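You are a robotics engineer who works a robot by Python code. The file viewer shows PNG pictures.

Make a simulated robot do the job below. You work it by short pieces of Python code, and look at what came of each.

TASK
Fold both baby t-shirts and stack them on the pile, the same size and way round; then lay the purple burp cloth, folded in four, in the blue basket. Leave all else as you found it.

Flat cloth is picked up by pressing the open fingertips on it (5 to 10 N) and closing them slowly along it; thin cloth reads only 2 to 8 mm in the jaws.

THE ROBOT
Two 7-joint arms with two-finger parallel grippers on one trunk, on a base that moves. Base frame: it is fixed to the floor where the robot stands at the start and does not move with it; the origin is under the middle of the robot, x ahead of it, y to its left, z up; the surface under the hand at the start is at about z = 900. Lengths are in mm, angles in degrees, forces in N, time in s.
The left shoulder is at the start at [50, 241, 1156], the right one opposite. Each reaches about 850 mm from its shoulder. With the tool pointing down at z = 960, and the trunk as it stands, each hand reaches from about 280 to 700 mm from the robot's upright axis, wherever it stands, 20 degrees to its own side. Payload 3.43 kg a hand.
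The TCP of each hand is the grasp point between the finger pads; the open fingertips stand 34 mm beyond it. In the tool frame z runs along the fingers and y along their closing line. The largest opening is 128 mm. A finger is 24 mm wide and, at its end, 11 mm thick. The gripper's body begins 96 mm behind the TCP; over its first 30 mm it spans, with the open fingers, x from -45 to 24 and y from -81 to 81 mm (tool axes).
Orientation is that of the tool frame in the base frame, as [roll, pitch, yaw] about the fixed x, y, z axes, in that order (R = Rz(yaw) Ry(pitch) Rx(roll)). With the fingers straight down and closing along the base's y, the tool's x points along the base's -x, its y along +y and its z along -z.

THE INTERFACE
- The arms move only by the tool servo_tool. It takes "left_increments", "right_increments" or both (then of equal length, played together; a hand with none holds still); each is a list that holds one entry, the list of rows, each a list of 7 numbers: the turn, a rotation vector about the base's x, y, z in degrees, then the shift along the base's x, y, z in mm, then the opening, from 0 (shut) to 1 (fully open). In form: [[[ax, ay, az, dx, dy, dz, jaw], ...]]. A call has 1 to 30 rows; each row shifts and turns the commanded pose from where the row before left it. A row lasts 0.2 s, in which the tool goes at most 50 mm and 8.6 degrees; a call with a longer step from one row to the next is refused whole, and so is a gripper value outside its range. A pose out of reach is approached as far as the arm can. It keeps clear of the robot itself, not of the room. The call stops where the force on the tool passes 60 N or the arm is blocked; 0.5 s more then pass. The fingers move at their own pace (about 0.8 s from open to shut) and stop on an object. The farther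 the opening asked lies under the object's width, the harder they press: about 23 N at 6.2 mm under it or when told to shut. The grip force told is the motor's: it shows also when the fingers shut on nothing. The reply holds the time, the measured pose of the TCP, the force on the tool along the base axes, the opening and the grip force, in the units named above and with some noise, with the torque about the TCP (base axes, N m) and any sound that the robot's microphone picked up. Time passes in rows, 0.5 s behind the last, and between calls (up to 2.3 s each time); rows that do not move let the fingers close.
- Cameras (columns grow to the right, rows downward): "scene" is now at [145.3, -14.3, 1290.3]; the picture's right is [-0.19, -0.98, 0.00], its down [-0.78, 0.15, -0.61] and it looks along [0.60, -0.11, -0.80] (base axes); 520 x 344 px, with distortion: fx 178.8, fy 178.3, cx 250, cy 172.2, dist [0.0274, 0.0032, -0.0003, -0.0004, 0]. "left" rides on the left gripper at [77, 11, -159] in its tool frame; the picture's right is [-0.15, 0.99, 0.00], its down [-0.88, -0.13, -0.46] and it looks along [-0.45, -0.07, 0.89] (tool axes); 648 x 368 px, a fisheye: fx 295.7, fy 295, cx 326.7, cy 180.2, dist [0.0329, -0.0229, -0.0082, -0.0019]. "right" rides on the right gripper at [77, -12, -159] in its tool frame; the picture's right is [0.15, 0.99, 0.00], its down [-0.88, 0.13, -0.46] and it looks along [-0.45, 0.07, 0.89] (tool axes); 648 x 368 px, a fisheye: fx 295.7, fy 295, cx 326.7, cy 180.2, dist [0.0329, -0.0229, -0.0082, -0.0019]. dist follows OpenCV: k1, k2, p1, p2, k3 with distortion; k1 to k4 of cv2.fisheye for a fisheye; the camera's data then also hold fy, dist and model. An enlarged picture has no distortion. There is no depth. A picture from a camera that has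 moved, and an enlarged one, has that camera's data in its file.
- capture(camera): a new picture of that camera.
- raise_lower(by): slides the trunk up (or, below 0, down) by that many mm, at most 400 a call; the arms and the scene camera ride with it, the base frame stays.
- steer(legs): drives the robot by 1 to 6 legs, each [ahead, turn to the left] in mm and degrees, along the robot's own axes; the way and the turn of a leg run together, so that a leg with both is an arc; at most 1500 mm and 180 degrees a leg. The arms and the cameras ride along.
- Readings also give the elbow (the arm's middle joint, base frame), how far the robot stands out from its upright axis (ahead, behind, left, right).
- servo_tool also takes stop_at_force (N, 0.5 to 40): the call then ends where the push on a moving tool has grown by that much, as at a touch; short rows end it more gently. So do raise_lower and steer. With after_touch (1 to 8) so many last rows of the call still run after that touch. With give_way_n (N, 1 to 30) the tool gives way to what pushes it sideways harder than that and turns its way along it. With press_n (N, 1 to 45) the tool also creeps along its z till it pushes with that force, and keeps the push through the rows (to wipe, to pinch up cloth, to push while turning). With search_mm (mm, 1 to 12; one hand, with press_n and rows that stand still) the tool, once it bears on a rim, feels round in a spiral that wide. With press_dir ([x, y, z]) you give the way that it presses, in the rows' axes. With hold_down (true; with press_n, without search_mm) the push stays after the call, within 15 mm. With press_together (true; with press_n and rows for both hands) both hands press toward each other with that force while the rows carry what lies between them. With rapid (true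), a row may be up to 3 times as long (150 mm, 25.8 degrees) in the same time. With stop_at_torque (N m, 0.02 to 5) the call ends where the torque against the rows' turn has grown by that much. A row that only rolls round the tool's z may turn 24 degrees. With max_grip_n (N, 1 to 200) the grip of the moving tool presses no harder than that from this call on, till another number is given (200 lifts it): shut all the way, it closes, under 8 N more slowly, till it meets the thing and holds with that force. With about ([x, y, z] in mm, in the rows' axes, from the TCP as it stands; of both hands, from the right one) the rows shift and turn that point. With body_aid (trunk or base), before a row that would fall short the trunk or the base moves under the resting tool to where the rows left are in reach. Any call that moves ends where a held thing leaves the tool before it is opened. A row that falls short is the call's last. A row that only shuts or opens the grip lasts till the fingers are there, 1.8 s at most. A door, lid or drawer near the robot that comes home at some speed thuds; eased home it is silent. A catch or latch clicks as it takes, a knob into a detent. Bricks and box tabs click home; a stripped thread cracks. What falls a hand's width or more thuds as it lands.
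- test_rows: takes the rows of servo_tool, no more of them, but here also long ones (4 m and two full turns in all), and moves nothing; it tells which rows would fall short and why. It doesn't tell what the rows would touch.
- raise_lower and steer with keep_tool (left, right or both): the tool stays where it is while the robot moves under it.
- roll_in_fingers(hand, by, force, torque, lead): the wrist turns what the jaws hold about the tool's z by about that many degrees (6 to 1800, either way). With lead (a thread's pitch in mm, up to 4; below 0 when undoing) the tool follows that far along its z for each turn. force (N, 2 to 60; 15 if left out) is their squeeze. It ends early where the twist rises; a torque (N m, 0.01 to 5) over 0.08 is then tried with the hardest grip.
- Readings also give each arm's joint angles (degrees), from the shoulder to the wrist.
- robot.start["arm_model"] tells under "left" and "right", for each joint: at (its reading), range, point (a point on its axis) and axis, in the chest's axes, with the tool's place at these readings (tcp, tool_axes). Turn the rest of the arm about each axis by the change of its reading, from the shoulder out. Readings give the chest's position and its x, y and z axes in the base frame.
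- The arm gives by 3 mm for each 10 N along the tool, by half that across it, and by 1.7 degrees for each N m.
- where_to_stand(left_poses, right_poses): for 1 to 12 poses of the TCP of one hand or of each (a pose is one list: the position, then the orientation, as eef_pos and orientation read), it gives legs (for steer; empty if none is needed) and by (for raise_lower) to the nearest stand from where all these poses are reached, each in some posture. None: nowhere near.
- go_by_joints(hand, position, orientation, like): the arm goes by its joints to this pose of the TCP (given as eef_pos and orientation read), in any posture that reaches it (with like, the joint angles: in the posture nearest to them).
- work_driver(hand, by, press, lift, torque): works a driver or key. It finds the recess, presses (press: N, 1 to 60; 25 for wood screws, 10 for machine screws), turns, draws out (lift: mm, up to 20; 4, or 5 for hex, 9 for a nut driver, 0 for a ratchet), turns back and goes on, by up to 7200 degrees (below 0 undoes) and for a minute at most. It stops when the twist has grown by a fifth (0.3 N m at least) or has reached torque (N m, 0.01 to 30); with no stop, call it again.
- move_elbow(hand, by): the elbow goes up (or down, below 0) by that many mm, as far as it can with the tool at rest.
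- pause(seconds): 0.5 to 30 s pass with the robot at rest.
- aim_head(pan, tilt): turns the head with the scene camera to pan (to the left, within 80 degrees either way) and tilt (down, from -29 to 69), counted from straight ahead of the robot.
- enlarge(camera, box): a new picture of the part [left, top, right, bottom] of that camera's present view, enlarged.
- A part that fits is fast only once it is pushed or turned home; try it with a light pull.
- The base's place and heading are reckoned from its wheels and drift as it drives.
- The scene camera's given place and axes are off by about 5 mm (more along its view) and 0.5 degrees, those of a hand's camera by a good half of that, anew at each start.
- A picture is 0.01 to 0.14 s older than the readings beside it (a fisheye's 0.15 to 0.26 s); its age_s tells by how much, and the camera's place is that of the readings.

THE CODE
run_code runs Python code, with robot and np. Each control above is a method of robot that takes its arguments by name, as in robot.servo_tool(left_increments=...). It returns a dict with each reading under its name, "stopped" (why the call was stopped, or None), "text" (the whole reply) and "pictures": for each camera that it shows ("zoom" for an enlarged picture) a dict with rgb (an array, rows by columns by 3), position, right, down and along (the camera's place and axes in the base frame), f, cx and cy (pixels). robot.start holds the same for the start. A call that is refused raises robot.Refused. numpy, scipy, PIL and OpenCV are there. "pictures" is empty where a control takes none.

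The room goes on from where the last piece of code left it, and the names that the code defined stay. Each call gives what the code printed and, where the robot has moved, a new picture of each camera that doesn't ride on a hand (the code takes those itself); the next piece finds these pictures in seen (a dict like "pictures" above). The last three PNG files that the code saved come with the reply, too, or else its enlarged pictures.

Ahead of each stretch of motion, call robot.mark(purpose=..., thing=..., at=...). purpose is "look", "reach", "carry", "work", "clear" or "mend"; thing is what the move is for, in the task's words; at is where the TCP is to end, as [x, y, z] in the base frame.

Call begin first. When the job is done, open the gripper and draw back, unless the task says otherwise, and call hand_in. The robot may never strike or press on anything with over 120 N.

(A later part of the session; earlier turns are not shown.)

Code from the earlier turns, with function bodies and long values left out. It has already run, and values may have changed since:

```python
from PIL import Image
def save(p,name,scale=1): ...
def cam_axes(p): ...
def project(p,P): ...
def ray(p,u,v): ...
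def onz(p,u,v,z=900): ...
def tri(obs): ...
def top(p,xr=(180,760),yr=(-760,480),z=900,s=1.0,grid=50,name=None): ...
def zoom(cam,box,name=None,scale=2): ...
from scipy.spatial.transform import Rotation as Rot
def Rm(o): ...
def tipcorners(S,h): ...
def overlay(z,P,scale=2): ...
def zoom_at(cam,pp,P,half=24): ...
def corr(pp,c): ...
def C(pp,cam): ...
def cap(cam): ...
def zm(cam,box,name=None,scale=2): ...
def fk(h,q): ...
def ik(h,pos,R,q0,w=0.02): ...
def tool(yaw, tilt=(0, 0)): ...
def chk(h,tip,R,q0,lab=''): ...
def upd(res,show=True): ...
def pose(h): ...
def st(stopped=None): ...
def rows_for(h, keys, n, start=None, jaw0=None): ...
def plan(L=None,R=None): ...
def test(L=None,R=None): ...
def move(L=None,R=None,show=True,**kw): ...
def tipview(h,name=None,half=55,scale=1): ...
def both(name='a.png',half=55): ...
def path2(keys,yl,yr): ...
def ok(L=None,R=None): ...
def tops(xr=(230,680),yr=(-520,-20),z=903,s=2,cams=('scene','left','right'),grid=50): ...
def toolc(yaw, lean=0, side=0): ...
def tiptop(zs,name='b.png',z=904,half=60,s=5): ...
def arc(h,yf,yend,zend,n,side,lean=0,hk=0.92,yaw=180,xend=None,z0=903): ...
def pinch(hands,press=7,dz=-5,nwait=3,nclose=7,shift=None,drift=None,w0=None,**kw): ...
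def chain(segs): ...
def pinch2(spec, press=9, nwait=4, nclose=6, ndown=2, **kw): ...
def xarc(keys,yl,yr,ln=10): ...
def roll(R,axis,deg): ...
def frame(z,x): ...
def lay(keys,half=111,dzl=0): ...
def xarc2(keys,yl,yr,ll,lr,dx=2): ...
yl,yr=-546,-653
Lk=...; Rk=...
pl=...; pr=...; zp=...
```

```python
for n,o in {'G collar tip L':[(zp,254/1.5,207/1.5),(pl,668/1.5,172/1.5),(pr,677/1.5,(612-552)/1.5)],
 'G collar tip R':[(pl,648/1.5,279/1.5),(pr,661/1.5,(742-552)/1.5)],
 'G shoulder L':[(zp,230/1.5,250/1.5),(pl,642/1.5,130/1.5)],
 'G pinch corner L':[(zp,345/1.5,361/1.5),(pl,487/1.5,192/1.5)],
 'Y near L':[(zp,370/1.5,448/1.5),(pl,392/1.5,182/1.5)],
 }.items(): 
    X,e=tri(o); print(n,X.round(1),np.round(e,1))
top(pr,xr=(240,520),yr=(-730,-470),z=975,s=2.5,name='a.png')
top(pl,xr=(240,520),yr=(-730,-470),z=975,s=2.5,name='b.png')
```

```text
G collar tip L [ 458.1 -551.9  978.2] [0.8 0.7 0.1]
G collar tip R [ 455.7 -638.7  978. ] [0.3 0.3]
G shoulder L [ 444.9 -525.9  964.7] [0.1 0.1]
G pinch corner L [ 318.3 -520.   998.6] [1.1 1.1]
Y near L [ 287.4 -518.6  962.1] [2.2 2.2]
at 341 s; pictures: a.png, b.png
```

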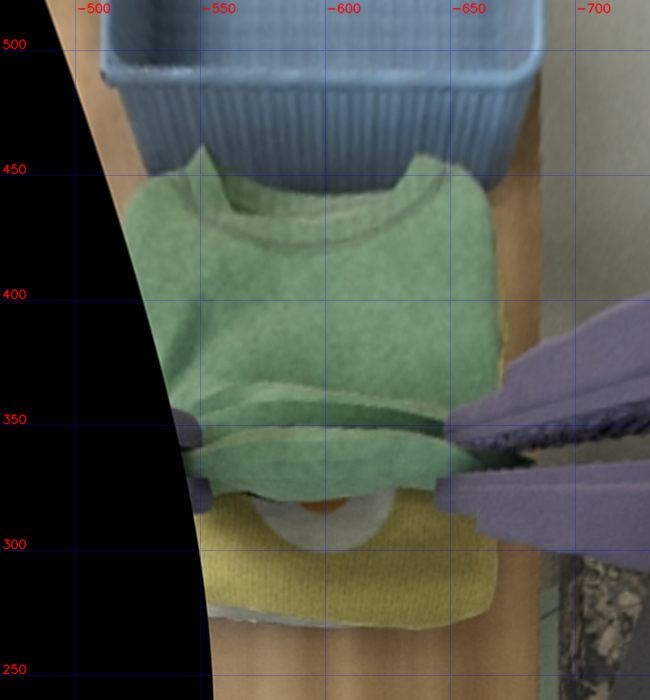

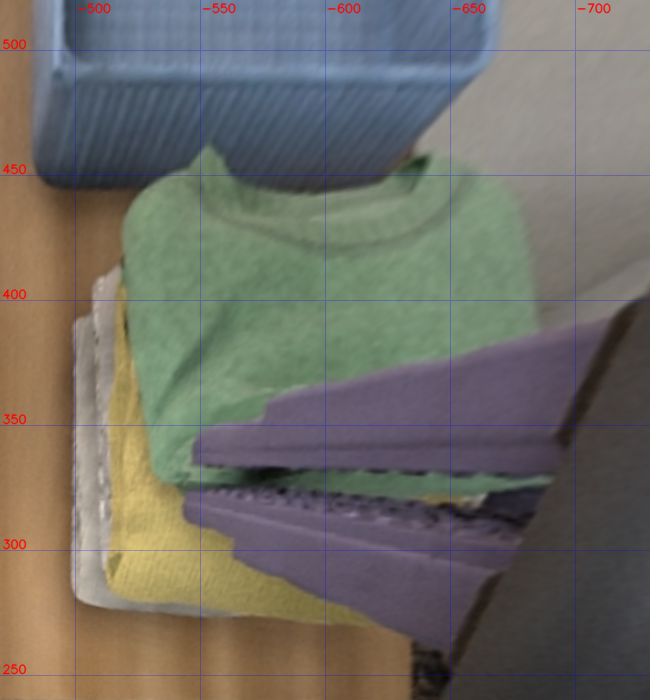

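```python
Lk,Rk=xarc2([(2,320,985,27,0),(4,316,982,27,10),(7,309,983,27,28),(10,285,1004,26,28),(14,290,1075,18,28)],yl-1,yr-1,10,10,dx=0)
if ok(Lk,Rk):
    robot.mark(purpose='clear',thing='folded green baby t-shirt',at=[280,-660,1107])
    r=move(Lk,Rk)
    ps=cap('scene'); c=project(ps,np.array([380,-600,980.])); zp=zm('scene',[c[0]-75,c[1]-60,c[0]+75,c[1]+65],'a.png',1.5)
    pl=cap('left'); pr=cap('right'); Image.fromarray(np.vstack([pl['rgb'],pr['rgb']]).astype(np.uint8)).resize((972,1104),Image.LANCZOS).save('c.png')
```

```text
every row is in reach
t 344.4 stopped None base [27.7, -281.9, -35.0] chest [26.8, -284.6, 1157.9]
  left tip [ 289.9 -546.2 1075.1] ori [162.0, 9.9, 90.2] F [-1.9, -0.1, 1.5] w 27.8 g 0.2 q [118, 0, -82, 100, 100, -99, 48]
  right tip [ 289.6 -654.  1074.9] ori [162.2, -10.2, 90.5] F [0.6, 0.7, -2.7] w 27.8 g 0.2 q [106, 53, -77, 111, -70, 90, -61]
at 344 s; pictures: scene, a.png, c.png
```

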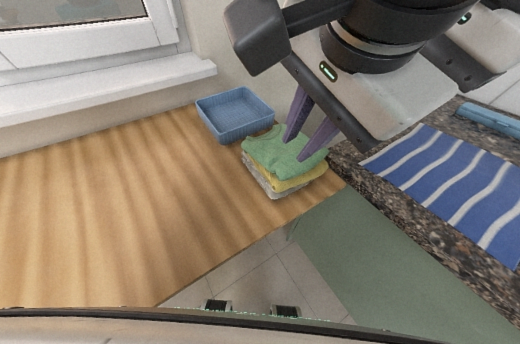

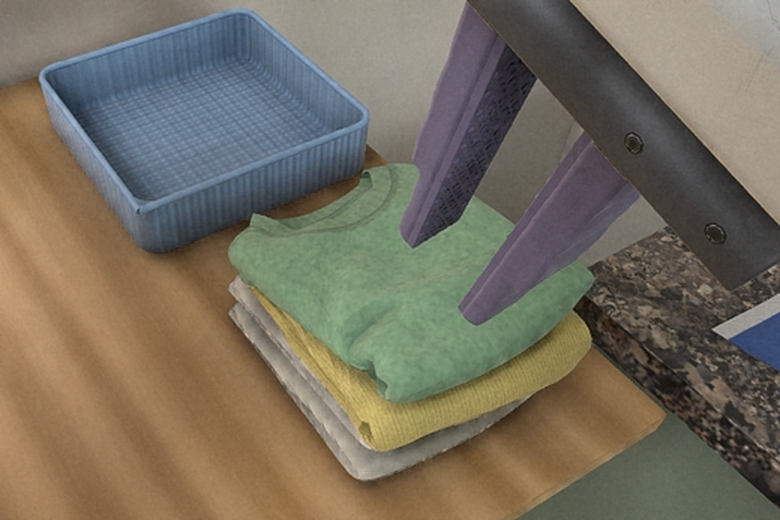

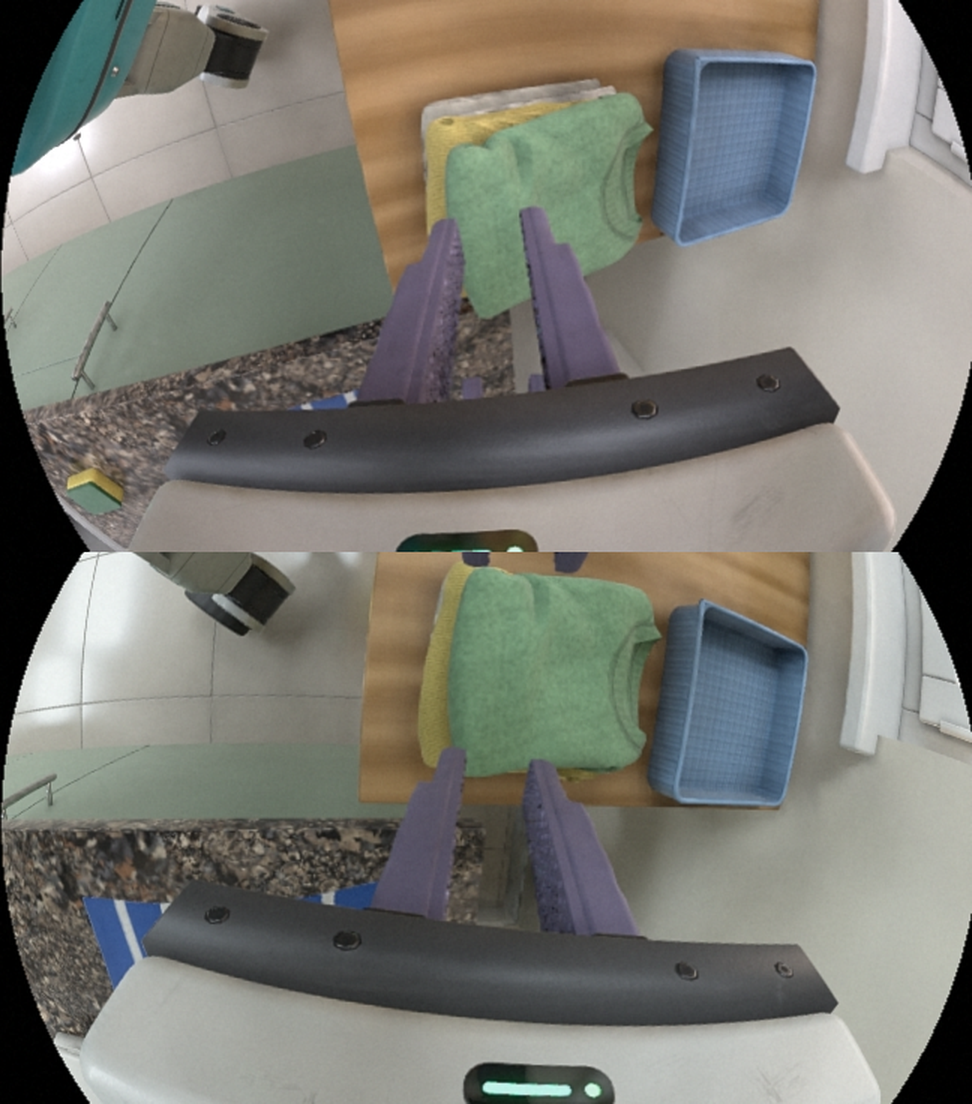

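```python
c=project(pl,np.array([375,-600,980.])); zl=zm('left',[c[0]-100,c[1]-90,c[0]+90,c[1]+100],'a.png',1.5)
c=project(pr,np.array([375,-600,980.])); zr=zm('right',[c[0]-100,0,c[0]+90,190],'b.png',1.5)
c=project(ps,np.array([375,-600,965.])); zp=zm('scene',[c[0]-52,c[1]-42,c[0]+52,c[1]+42],'c.png',1.5)
```

```text
at 344 s; pictures: a.png, b.png, c.png
```

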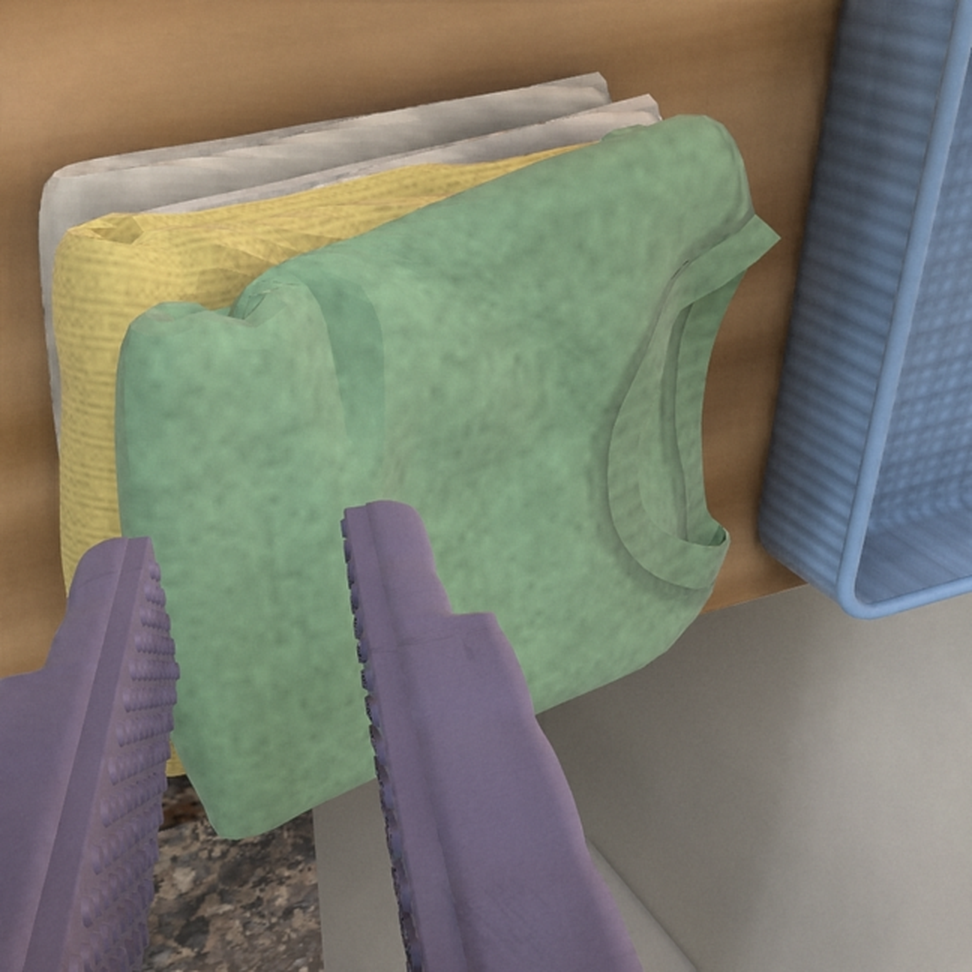

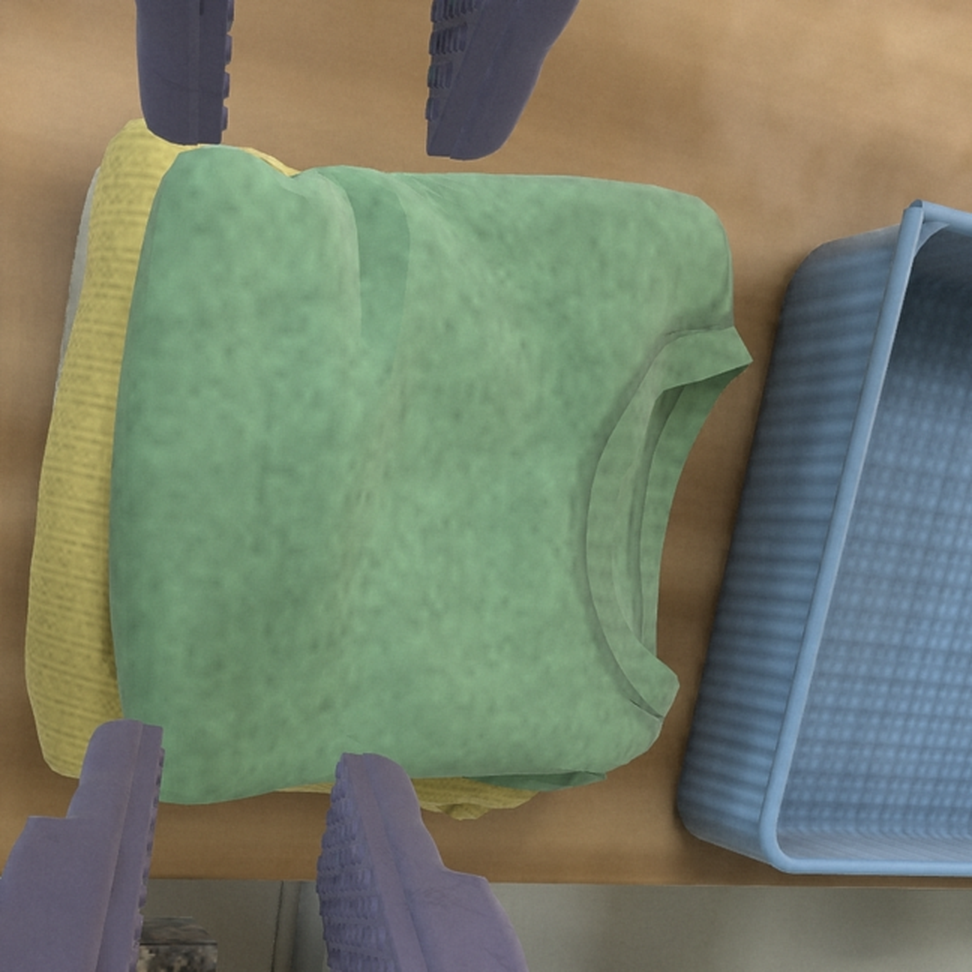

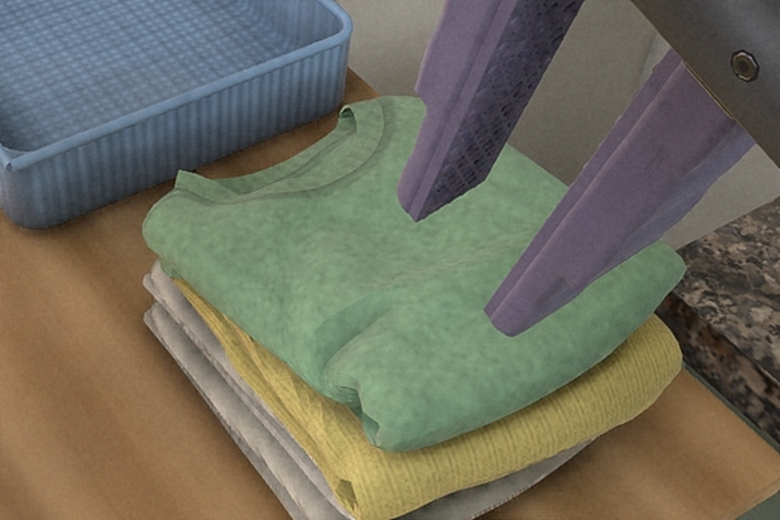

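```python
k=1.5
for n,o in {'collar tip L':[(zp,179/k,170/k),(zl,779/k,238/k),(zr,752/k,362/k)],
 'collar tip R':[(zp,343/k,106/k),(zl,728/k,540/k),(zr,679/k,684/k)],
 'near L':[(zp,385/k,448/k),(zl,135/k,318/k),(zr,185/k,155/k)],
 'near R':[(zp,685/k,265/k),(zl,222/k,836/k),(zr,165/k,798/k)],
 'notch':[(zp,358/k,392/k),(zl,240/k,320/k),(zr,295/k,176/k)],
 'collar front':[(zp,300/k,196/k),(zl,608/k,470/k),(zr,586/k,540/k)],
 'shoulder L':[(zp,145/k,235/k),(zl,715/k,120/k),(zr,705/k,200/k)],
 'Y near L':[(zp,347/k,490/k),(zl,112/k,232/k)],
 'Y near R':[(zp,680/k,360/k),(zl,168/k,773/k),(zr,48/k,768/k)],
 'pile far L':[(zp,144/k,316/k),(zl,599/k,73/k)],
 'pile2 far L':[(zp,144/k,280/k),(zl,649/k,95/k)],
 }.items(): 
    X,e=tri(o); print(n,X.round(1),np.round(e,1))
top(zr,xr=(260,490),yr=(-710,-490),z=985,s=3,name='a.png')
```

```text
collar tip L [ 460.5 -552.7  971.9] [1.1 1.3 0.3]
collar tip R [ 458.8 -638.   971.1] [1.5 1.6 0.2]
near L [ 296.4 -535.4  980.3] [1.4 1.8 1. ]
near R [ 297.5 -670.6  994.5] [1.5 2.4 2.9]
notch [ 317.1 -537.5  988.4] [1.8 2.  2.5]
collar front [ 424.1 -601.3  964.7] [10.   9.6  0.5]
shoulder L [ 433.6 -519.9  975.1] [2.2 2.5 0.6]
Y near L [ 298.2 -523.8  959.9] [1.4 1.4]
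Y near R [ 284.4 -673.3  954.9] [3.8 7.5 4.1]
pile far L [ 448.7 -525.2  904.9] [0.4 0.4]
pile2 far L [ 451.9 -527.8  924.6] [0.3 0.3]
at 344 s; pictures: a.png
```

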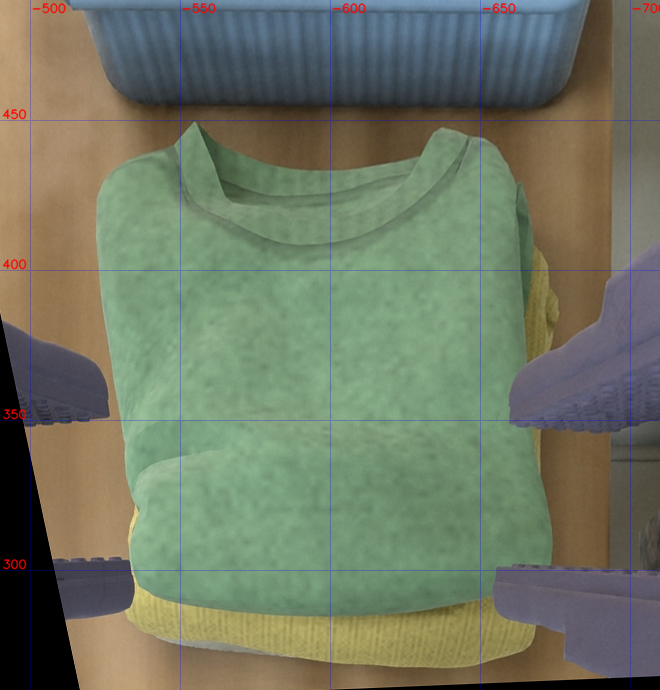

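```python
robot.mark(purpose='reach',thing='purple burp cloth',at=[365,-130,1107])
r=robot.steer(legs=[[0,68]]); upd(r,True)
ps=cap('scene'); save(ps,'a.png',2.5)
pl=cap('left'); pr=cap('right'); Image.fromarray(np.vstack([pl['rgb'],pr['rgb']]).astype(np.uint8)).resize((972,1104),Image.LANCZOS).save('c.png')
```

```text
t 347.7 stopped None base [25.8, -284.5, 31.6] chest [27.1, -284.9, 1157.8]
  left tip [ 371.1 -146.9 1075. ] ori [161.9, 10.0, 156.9] F [0.3, -2.7, 2.8] w 27.8 g 0.1 q [118, 0, -82, 100, 100, -99, 48]
  right tip [ 470.7 -189.  1075. ] ori [162.3, -10.3, 157.2] F [-0.6, 0.5, -1.5] w 27.8 g 0.1 q [106, 52, -77, 111, -70, 90, -61]
at 348 s; pictures: scene, a.png, c.png
```

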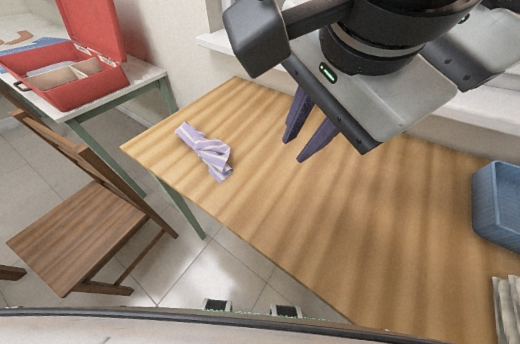

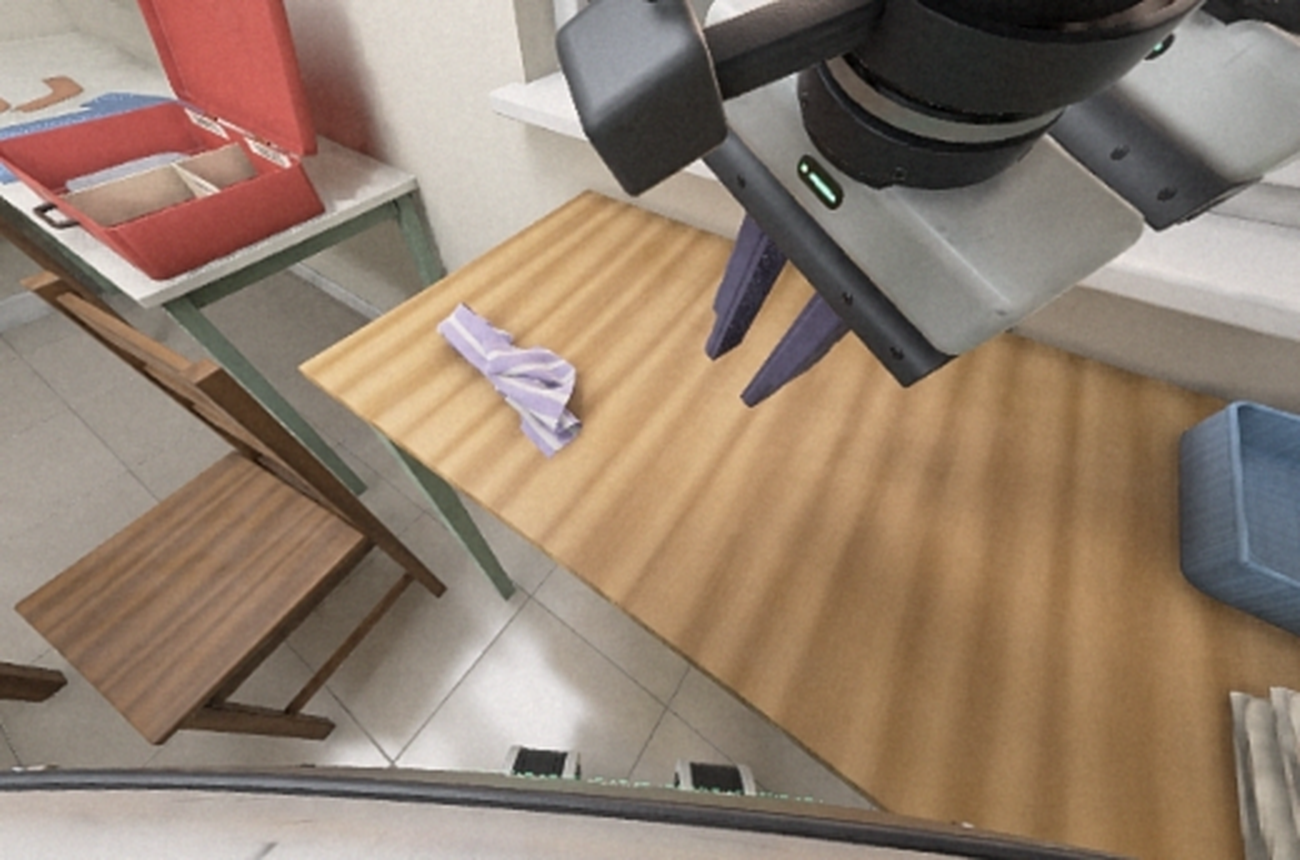

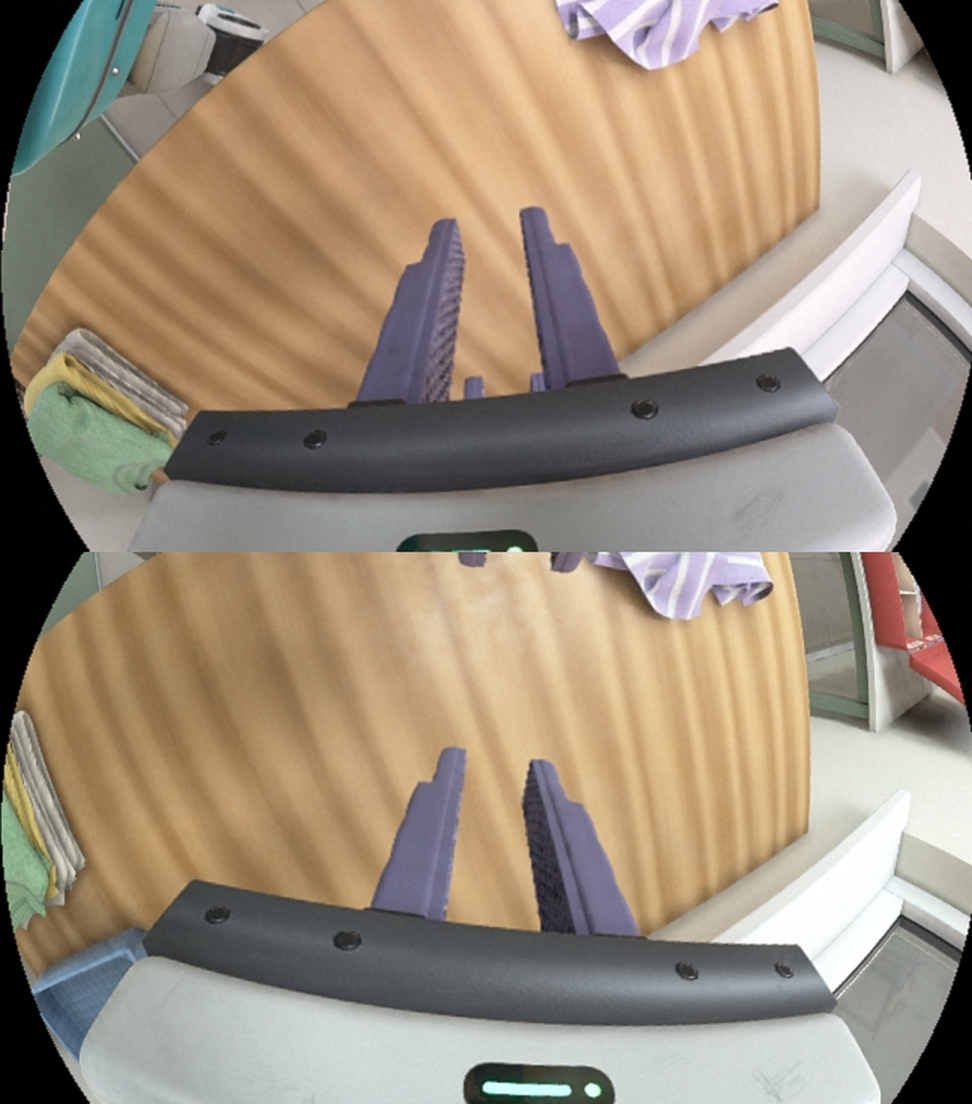

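```python
zc=zm('scene',[168,114,242,188],'a.png',2)
top(zc,xr=(260,520),yr=(-50,310),z=905,s=3,name='b.png')
zl=zm('left',[360,0,530,60],'c.png',2)
```

```text
at 348 s; pictures: a.png, b.png, c.png
```

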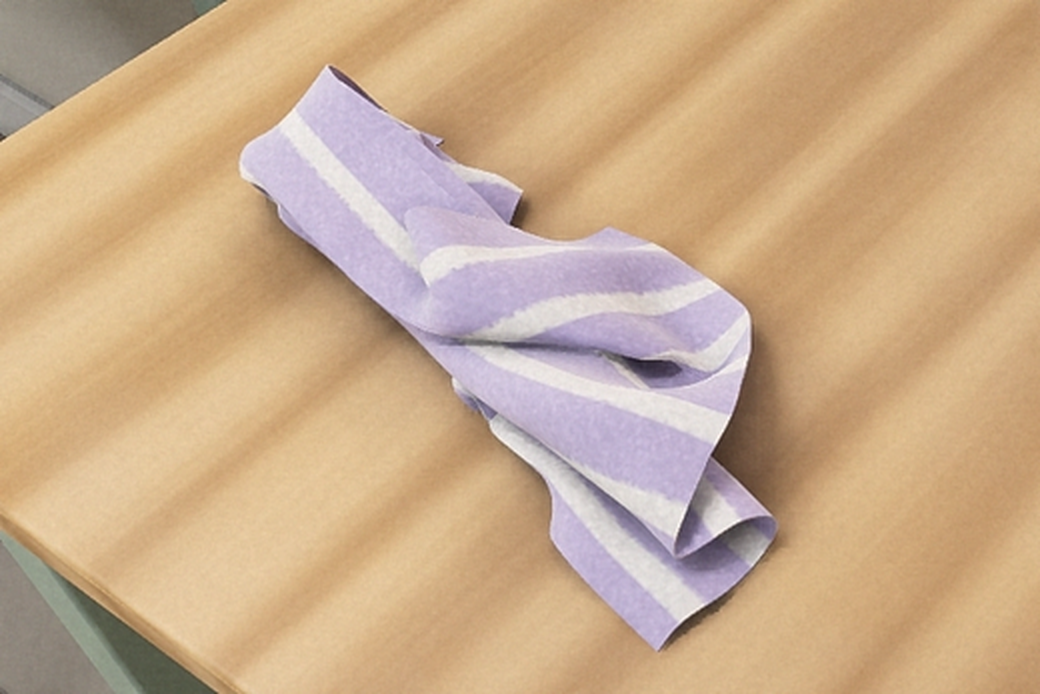

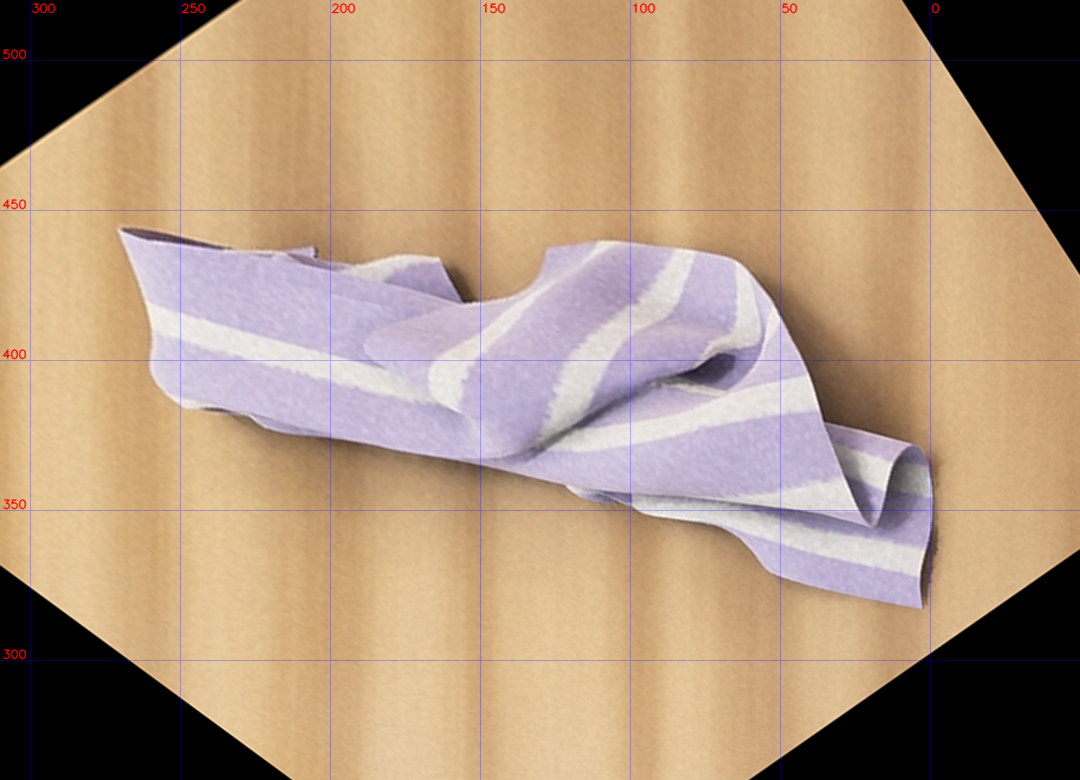

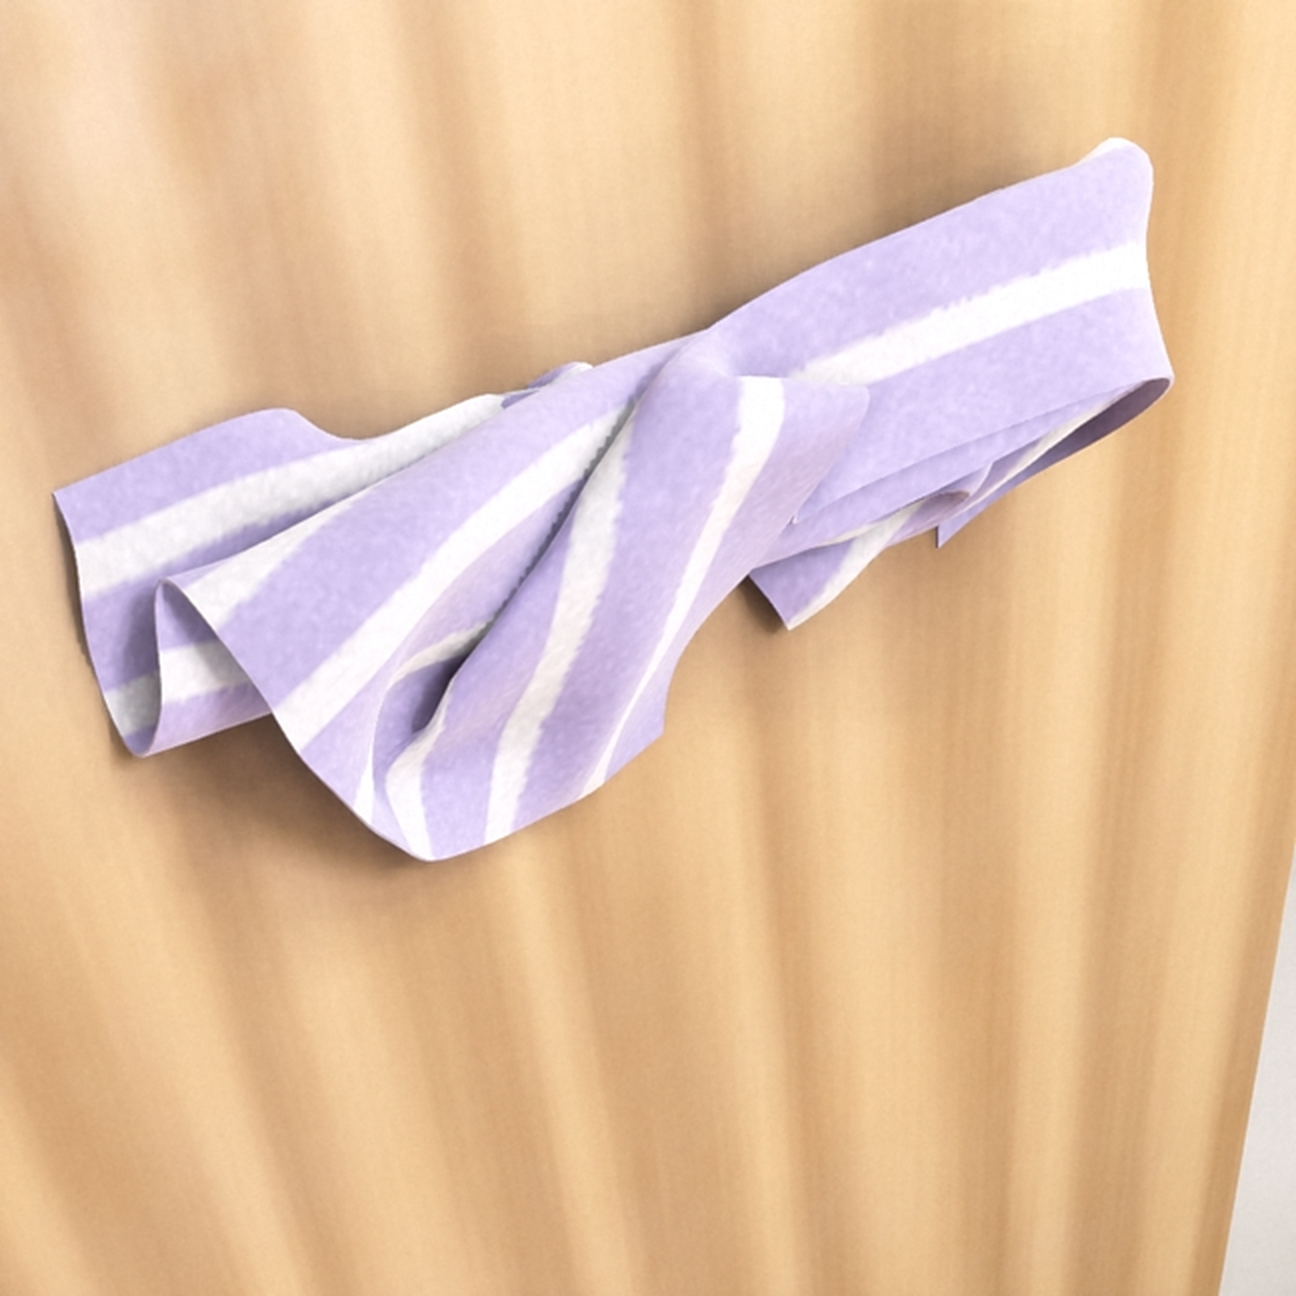

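```python
zr=zm('right',[385,0,530,60],'c.png',2)
k=2
F={'A':((660,651),(54,492)),'A side kink':((552,538),(290,409)),'s1':((680,620),(78,572)),'s2':((752,560),(115,712)),'fold2':((776,521),(140,754)),'s3 apex':((677,556),(163,580)),
's4':((720,430),(290,728)),'arch':((749,312),(430,860)),'s6':((712,281),(497,838)),'s7':((652,244),(598,786)),'B':((608,228),(661,735)),'far apex':((329,66),(1172,378)),'C1':((443,141),(939,547)),'C2':((522,192),(789,629)),'hump':((410,210),(866,392))}
for n,(a,b) in F.items():
    X,e=tri([(zc,a[0]/k,a[1]/k),(zl,b[0]/k,b[1]/k)]); print(n,X.round(1),np.round(e,1))
```

```text
A [319.2   4.3 901.1] [0.5 0.5]
A side kink [332.1  57.4 899.1] [0.6 0.6]
s1 [336.1  10.9 889.7] [1.4 1.4]
s2 [365.1   8.8 888.7] [0.6 0.6]
fold2 [369.2   1.8 908.5] [0. 0.]
s3 apex [341.9  15.8 911.2] [0.5 0.5]
s4 [377.5  27.5 923.6] [0.2 0.2]
arch [428.8  59.9 910.6] [0.4 0.4]
s6 [437.   82.  905.1] [0.2 0.2]
s7 [446.3 117.7 895.4] [0. 0.]
B [446.4 138.8 892. ] [0.4 0.4]
far apex [416.8 225.8 941.2] [1.1 1.1]
C1 [444.2 215.6 896. ] [1. 1.]
C2 [438.2 170.2 898.7] [0.8 0.8]
hump [379.3 147.8 944.7] [0.6 0.6]
at 348 s; pictures: c.png
```

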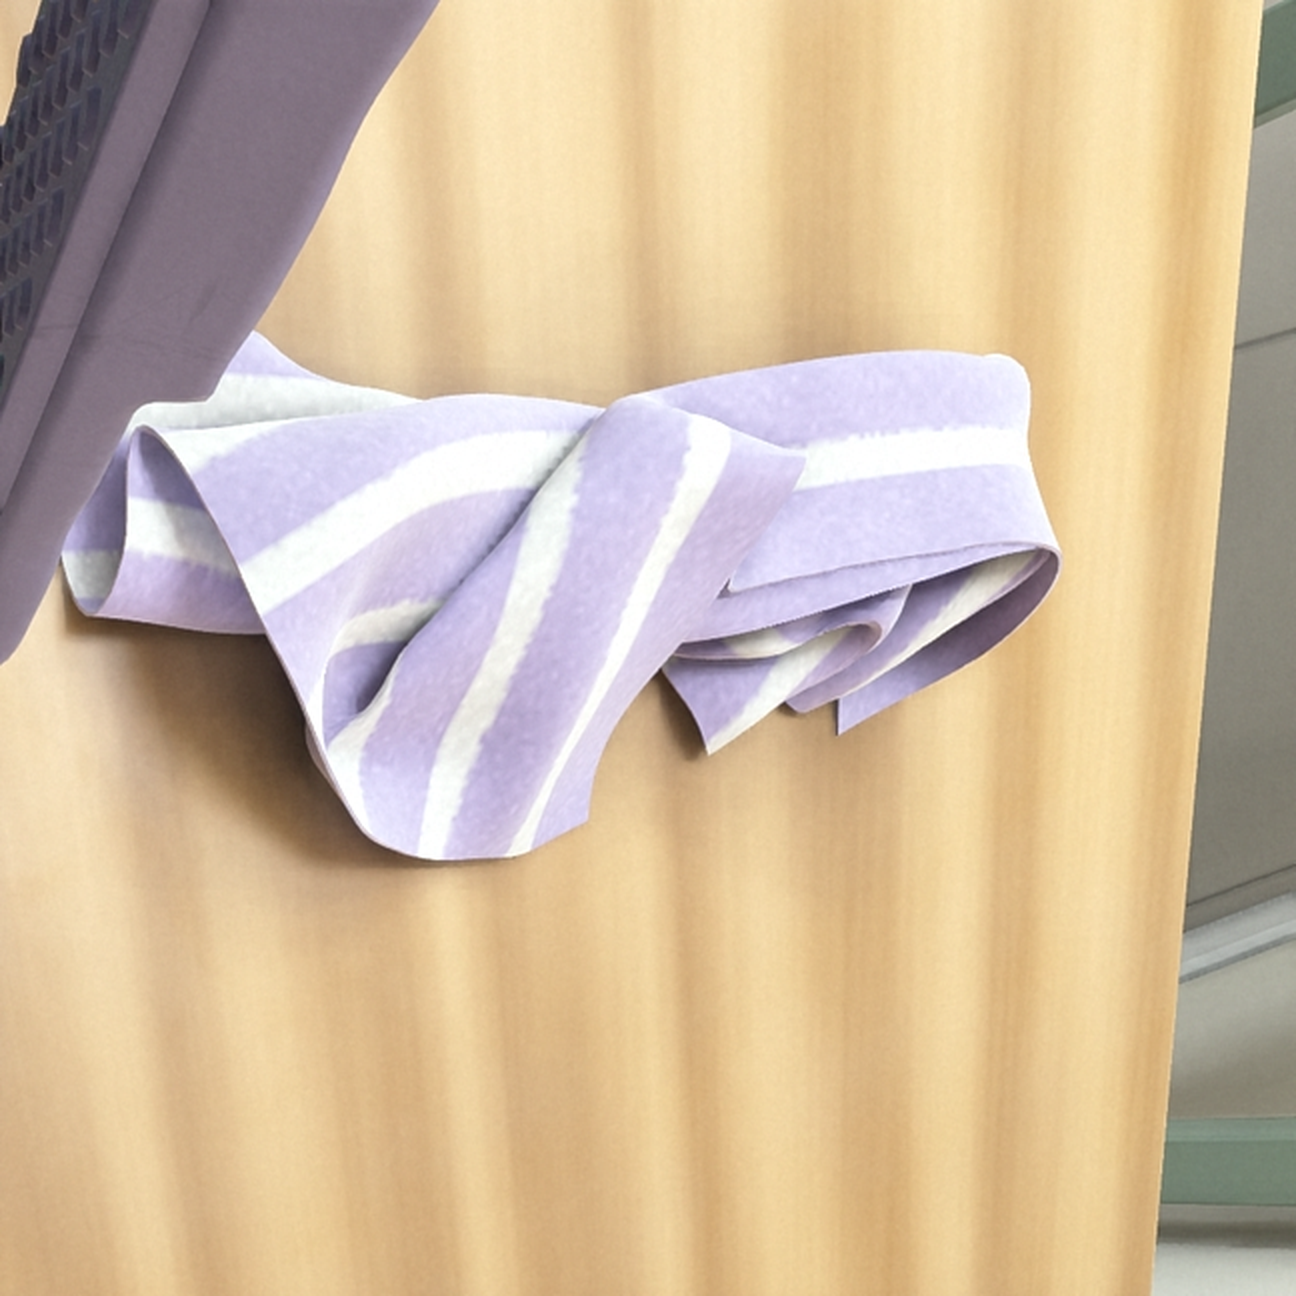

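```python
from scipy.spatial import cKDTree
def _box(x,y,z,n=8):
    g=np.stack(np.meshgrid(*[np.linspace(a,b,max(2,int(abs(b-a)/n)+1)) for a,b in(x,y,z)],indexing='ij'),-1).reshape(-1,3); return g
def handpts(sy):
    b=_box((-45,26),(-82,82),(-165,-96)); c=_box((40,102),(sy*12-25,sy*12+25),(-200,-140)); f=_box((-12,12),(-35,35),(-96,34))
    w=_box((-55,55),(-55,55),(-290,-165)); w=w[np.hypot(w[:,0],w[:,1])<=56]
    return np.vstack([b,c,f,w])
HP={'left':handpts(1),'right':handpts(-1)}
def gap(pL,RL_,pR,RR_):
    A=(HP['left']-[0,0,34])@RL_.T+np.array(pL); B=(HP['right']-[0,0,34])@RR_.T+np.array(pR)
    return cKDTree(A).query(B)[0].min()
def gaps(Lk,Rk):
    a=plan(Lk,Rk); n=len(list(a.values())[0][0]); cur={}
    for h in('left','right'):
        p,R=pose(h); cur[h]=[p-34*R[:,2],R]
    out=[]
    for i in range(n):
        for h in cur:
            if h+'_increments' in a:
                rw=np.array(a[h+'_increments'][0][i]); cur[h][0]=cur[h][0]+rw[3:6]; cur[h][1]=Rot.from_rotvec(np.radians(rw[:3])).as_matrix()@cur[h][1]
        out.append(round(gap(cur['left'][0]+34*cur['left'][1][:,2],cur['left'][1],cur['right'][0]+34*cur['right'][1][:,2],cur['right'][1])))
    return out
print('now',gap(*pose('left'),*pose('right')))
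for yl_,ll,yr_,lr in[(95,8,165,8),(100,6,170,6),(90,8,180,6),(105,5,160,5),(110,8,150,8),(120,0,135,0)]:
    print(yl_,ll,yr_,lr,gap([424,118,903],toolc(yl_,ll),[331,16,903],toolc(yr_,lr)))
```

```text
now 18.870060713575906
95 8 165 8 0.5724836064545112
100 6 170 6 1.0899332962829937
90 8 180 6 1.203092433351917
105 5 160 5 1.0168746105703912
110 8 150 8 1.6681641067158264
120 0 135 0 0.1652468547476079
at 348 s; pictures: none, as the robot has not moved
```

```python
Lk=[(5,[385,-40,1055],toolc(138,8,12),26),(10,[412,75,1015],toolc(118,6,5),26),(15,[426,119,960],toolc(108,4,0),26)]
Rk=[(5,[450,-185,1065],toolc(158,-8,14),26),(10,[395,-160,1030],toolc(160,-2,10),26),(15,[345,-105,985],toolc(160,2,6),26)]
print(gaps(Lk,Rk)); print(ok(Lk,Rk))
```

```text
[20, 26, 40, 52, 64, 77, 96, 111, 115, 116, 112, 106, 100, 95, 94]
every row is in reach
True
at 348 s; pictures: scene
```

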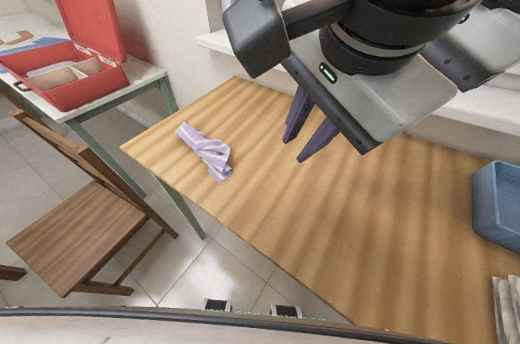

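```python
robot.mark(purpose='reach',thing='purple burp cloth, far corner',at=[425,121,994])
r=move(Lk,Rk)
pl=cap('left'); c=project(pl,np.array([425,120,905.])); zl2=zm('left',[c[0]-80,c[1]-90,c[0]+80,c[1]+70],'a.png',1.5)
top(zl2,xr=(370,480),yr=(60,190),z=902,s=6,grid=10,name='b.png')
```

```text
t 351.2 stopped None base [25.8, -284.5, 31.6] chest [27.0, -284.6, 1158.1]
  left tip [425.3 119.  959.8] ori [-179.9, 4.0, 108.1] F [-0.5, -2.2, 0.6] w 27.8 g 0.1 q [95, 26, -84, 72, 95, -96, -56]
  right tip [ 344.8 -104.4  985. ] ori [174.0, 2.0, 159.8] F [1.8, 0.1, -0.1] w 27.8 g 0.0 q [106, 19, -88, 112, -79, 89, -35]
at 351 s; pictures: scene, a.png, b.png
```

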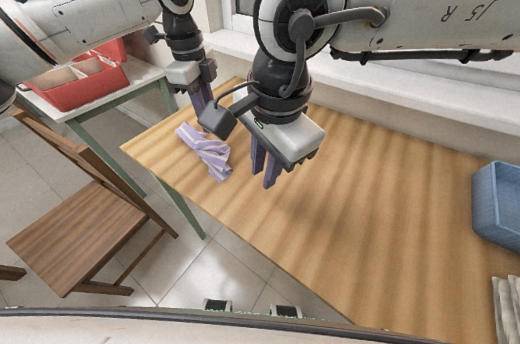

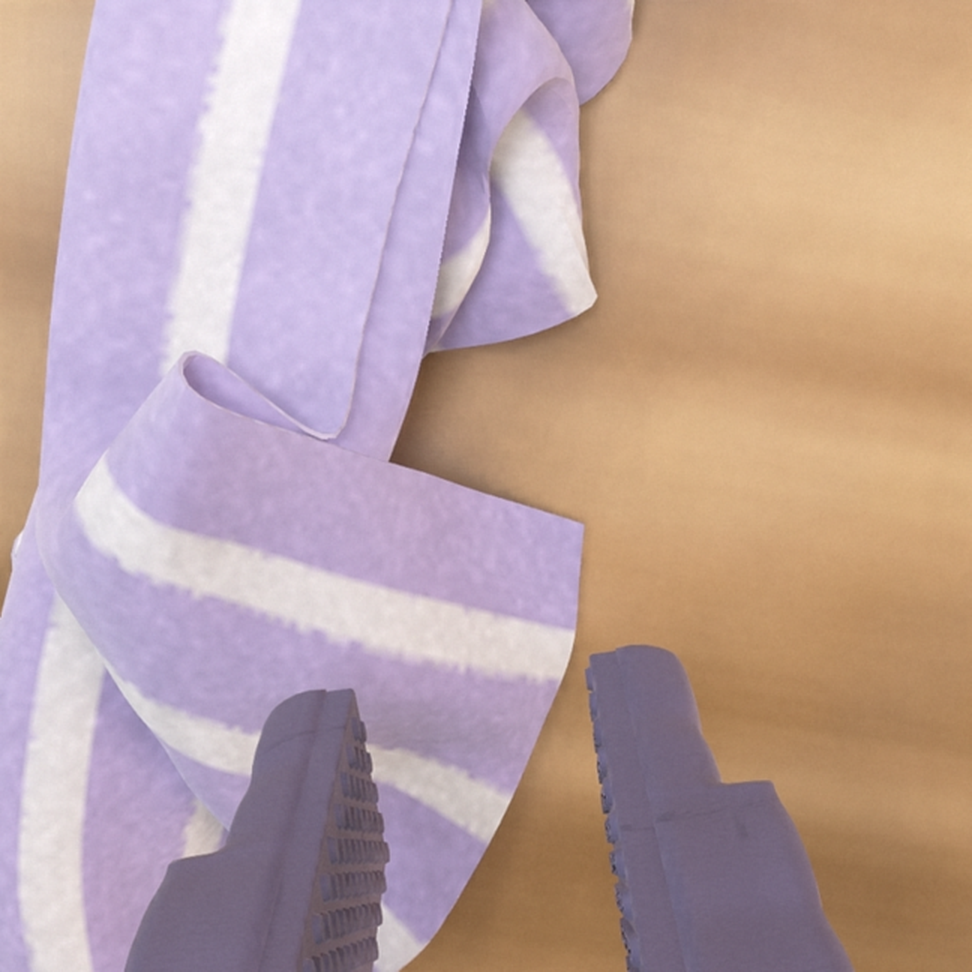

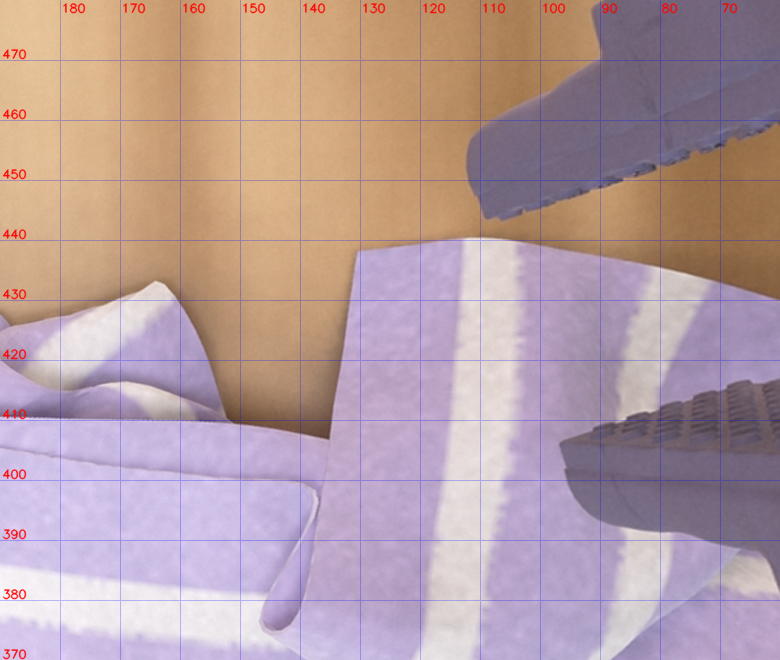

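```python
RB=toolc(92,0,0)
robot.mark(purpose='reach',thing='purple burp cloth, far corner',at=[425,119,936])
Lk=[(3,[427,119,930],toolc(97,1,0),23),(5,[425.5,119,910],RB,23)]
if ok(Lk,None):
    move(Lk,None,show=True)
    r=pinch2({'left':([425.5,119,904],RB)},press=7,nwait=3,nclose=6,ndown=1)
    a=tipview('left','a.png',half=70,scale=1.5)
    ps=cap('scene'); zc=zm('scene',[168,114,242,188],'b.png',2)
```

```text
every row is in reach
t 352.5 stopped None base [25.8, -284.5, 31.6] chest [27.0, -284.6, 1156.0]
  left tip [426.  119.2 910.6] ori [179.9, -0.3, 91.9] F [-0.2, -1.9, 0.4] w 23.9 g 0.0 q [92, 24, -89, 74, 91, -92, -70]
  right tip [ 344.9 -104.4  985.4] ori [173.9, 1.9, 159.8] F [0.7, 0.7, -0.1] w 27.8 g 0.0 q [106, 19, -88, 112, -79, 89, -35]
t 356.1 stopped None base [25.8, -284.5, 31.6] chest [26.6, -284.9, 1156.0]
  left tip [425.5 118.8 902.3] ori [-179.9, 0.2, 92.0] F [-1.4, -2.2, 7.1] w 0.0 g 17.7 q [91, 24, -89, 74, 91, -92, -70]
  right tip [ 344.4 -104.7  985.5] ori [173.9, 1.9, 159.8] F [0.7, 0.8, -0.5] w 27.8 g 0.1 q [106, 19, -88, 112, -79, 89, -35]
at 356 s; pictures: scene, a.png, b.png
```

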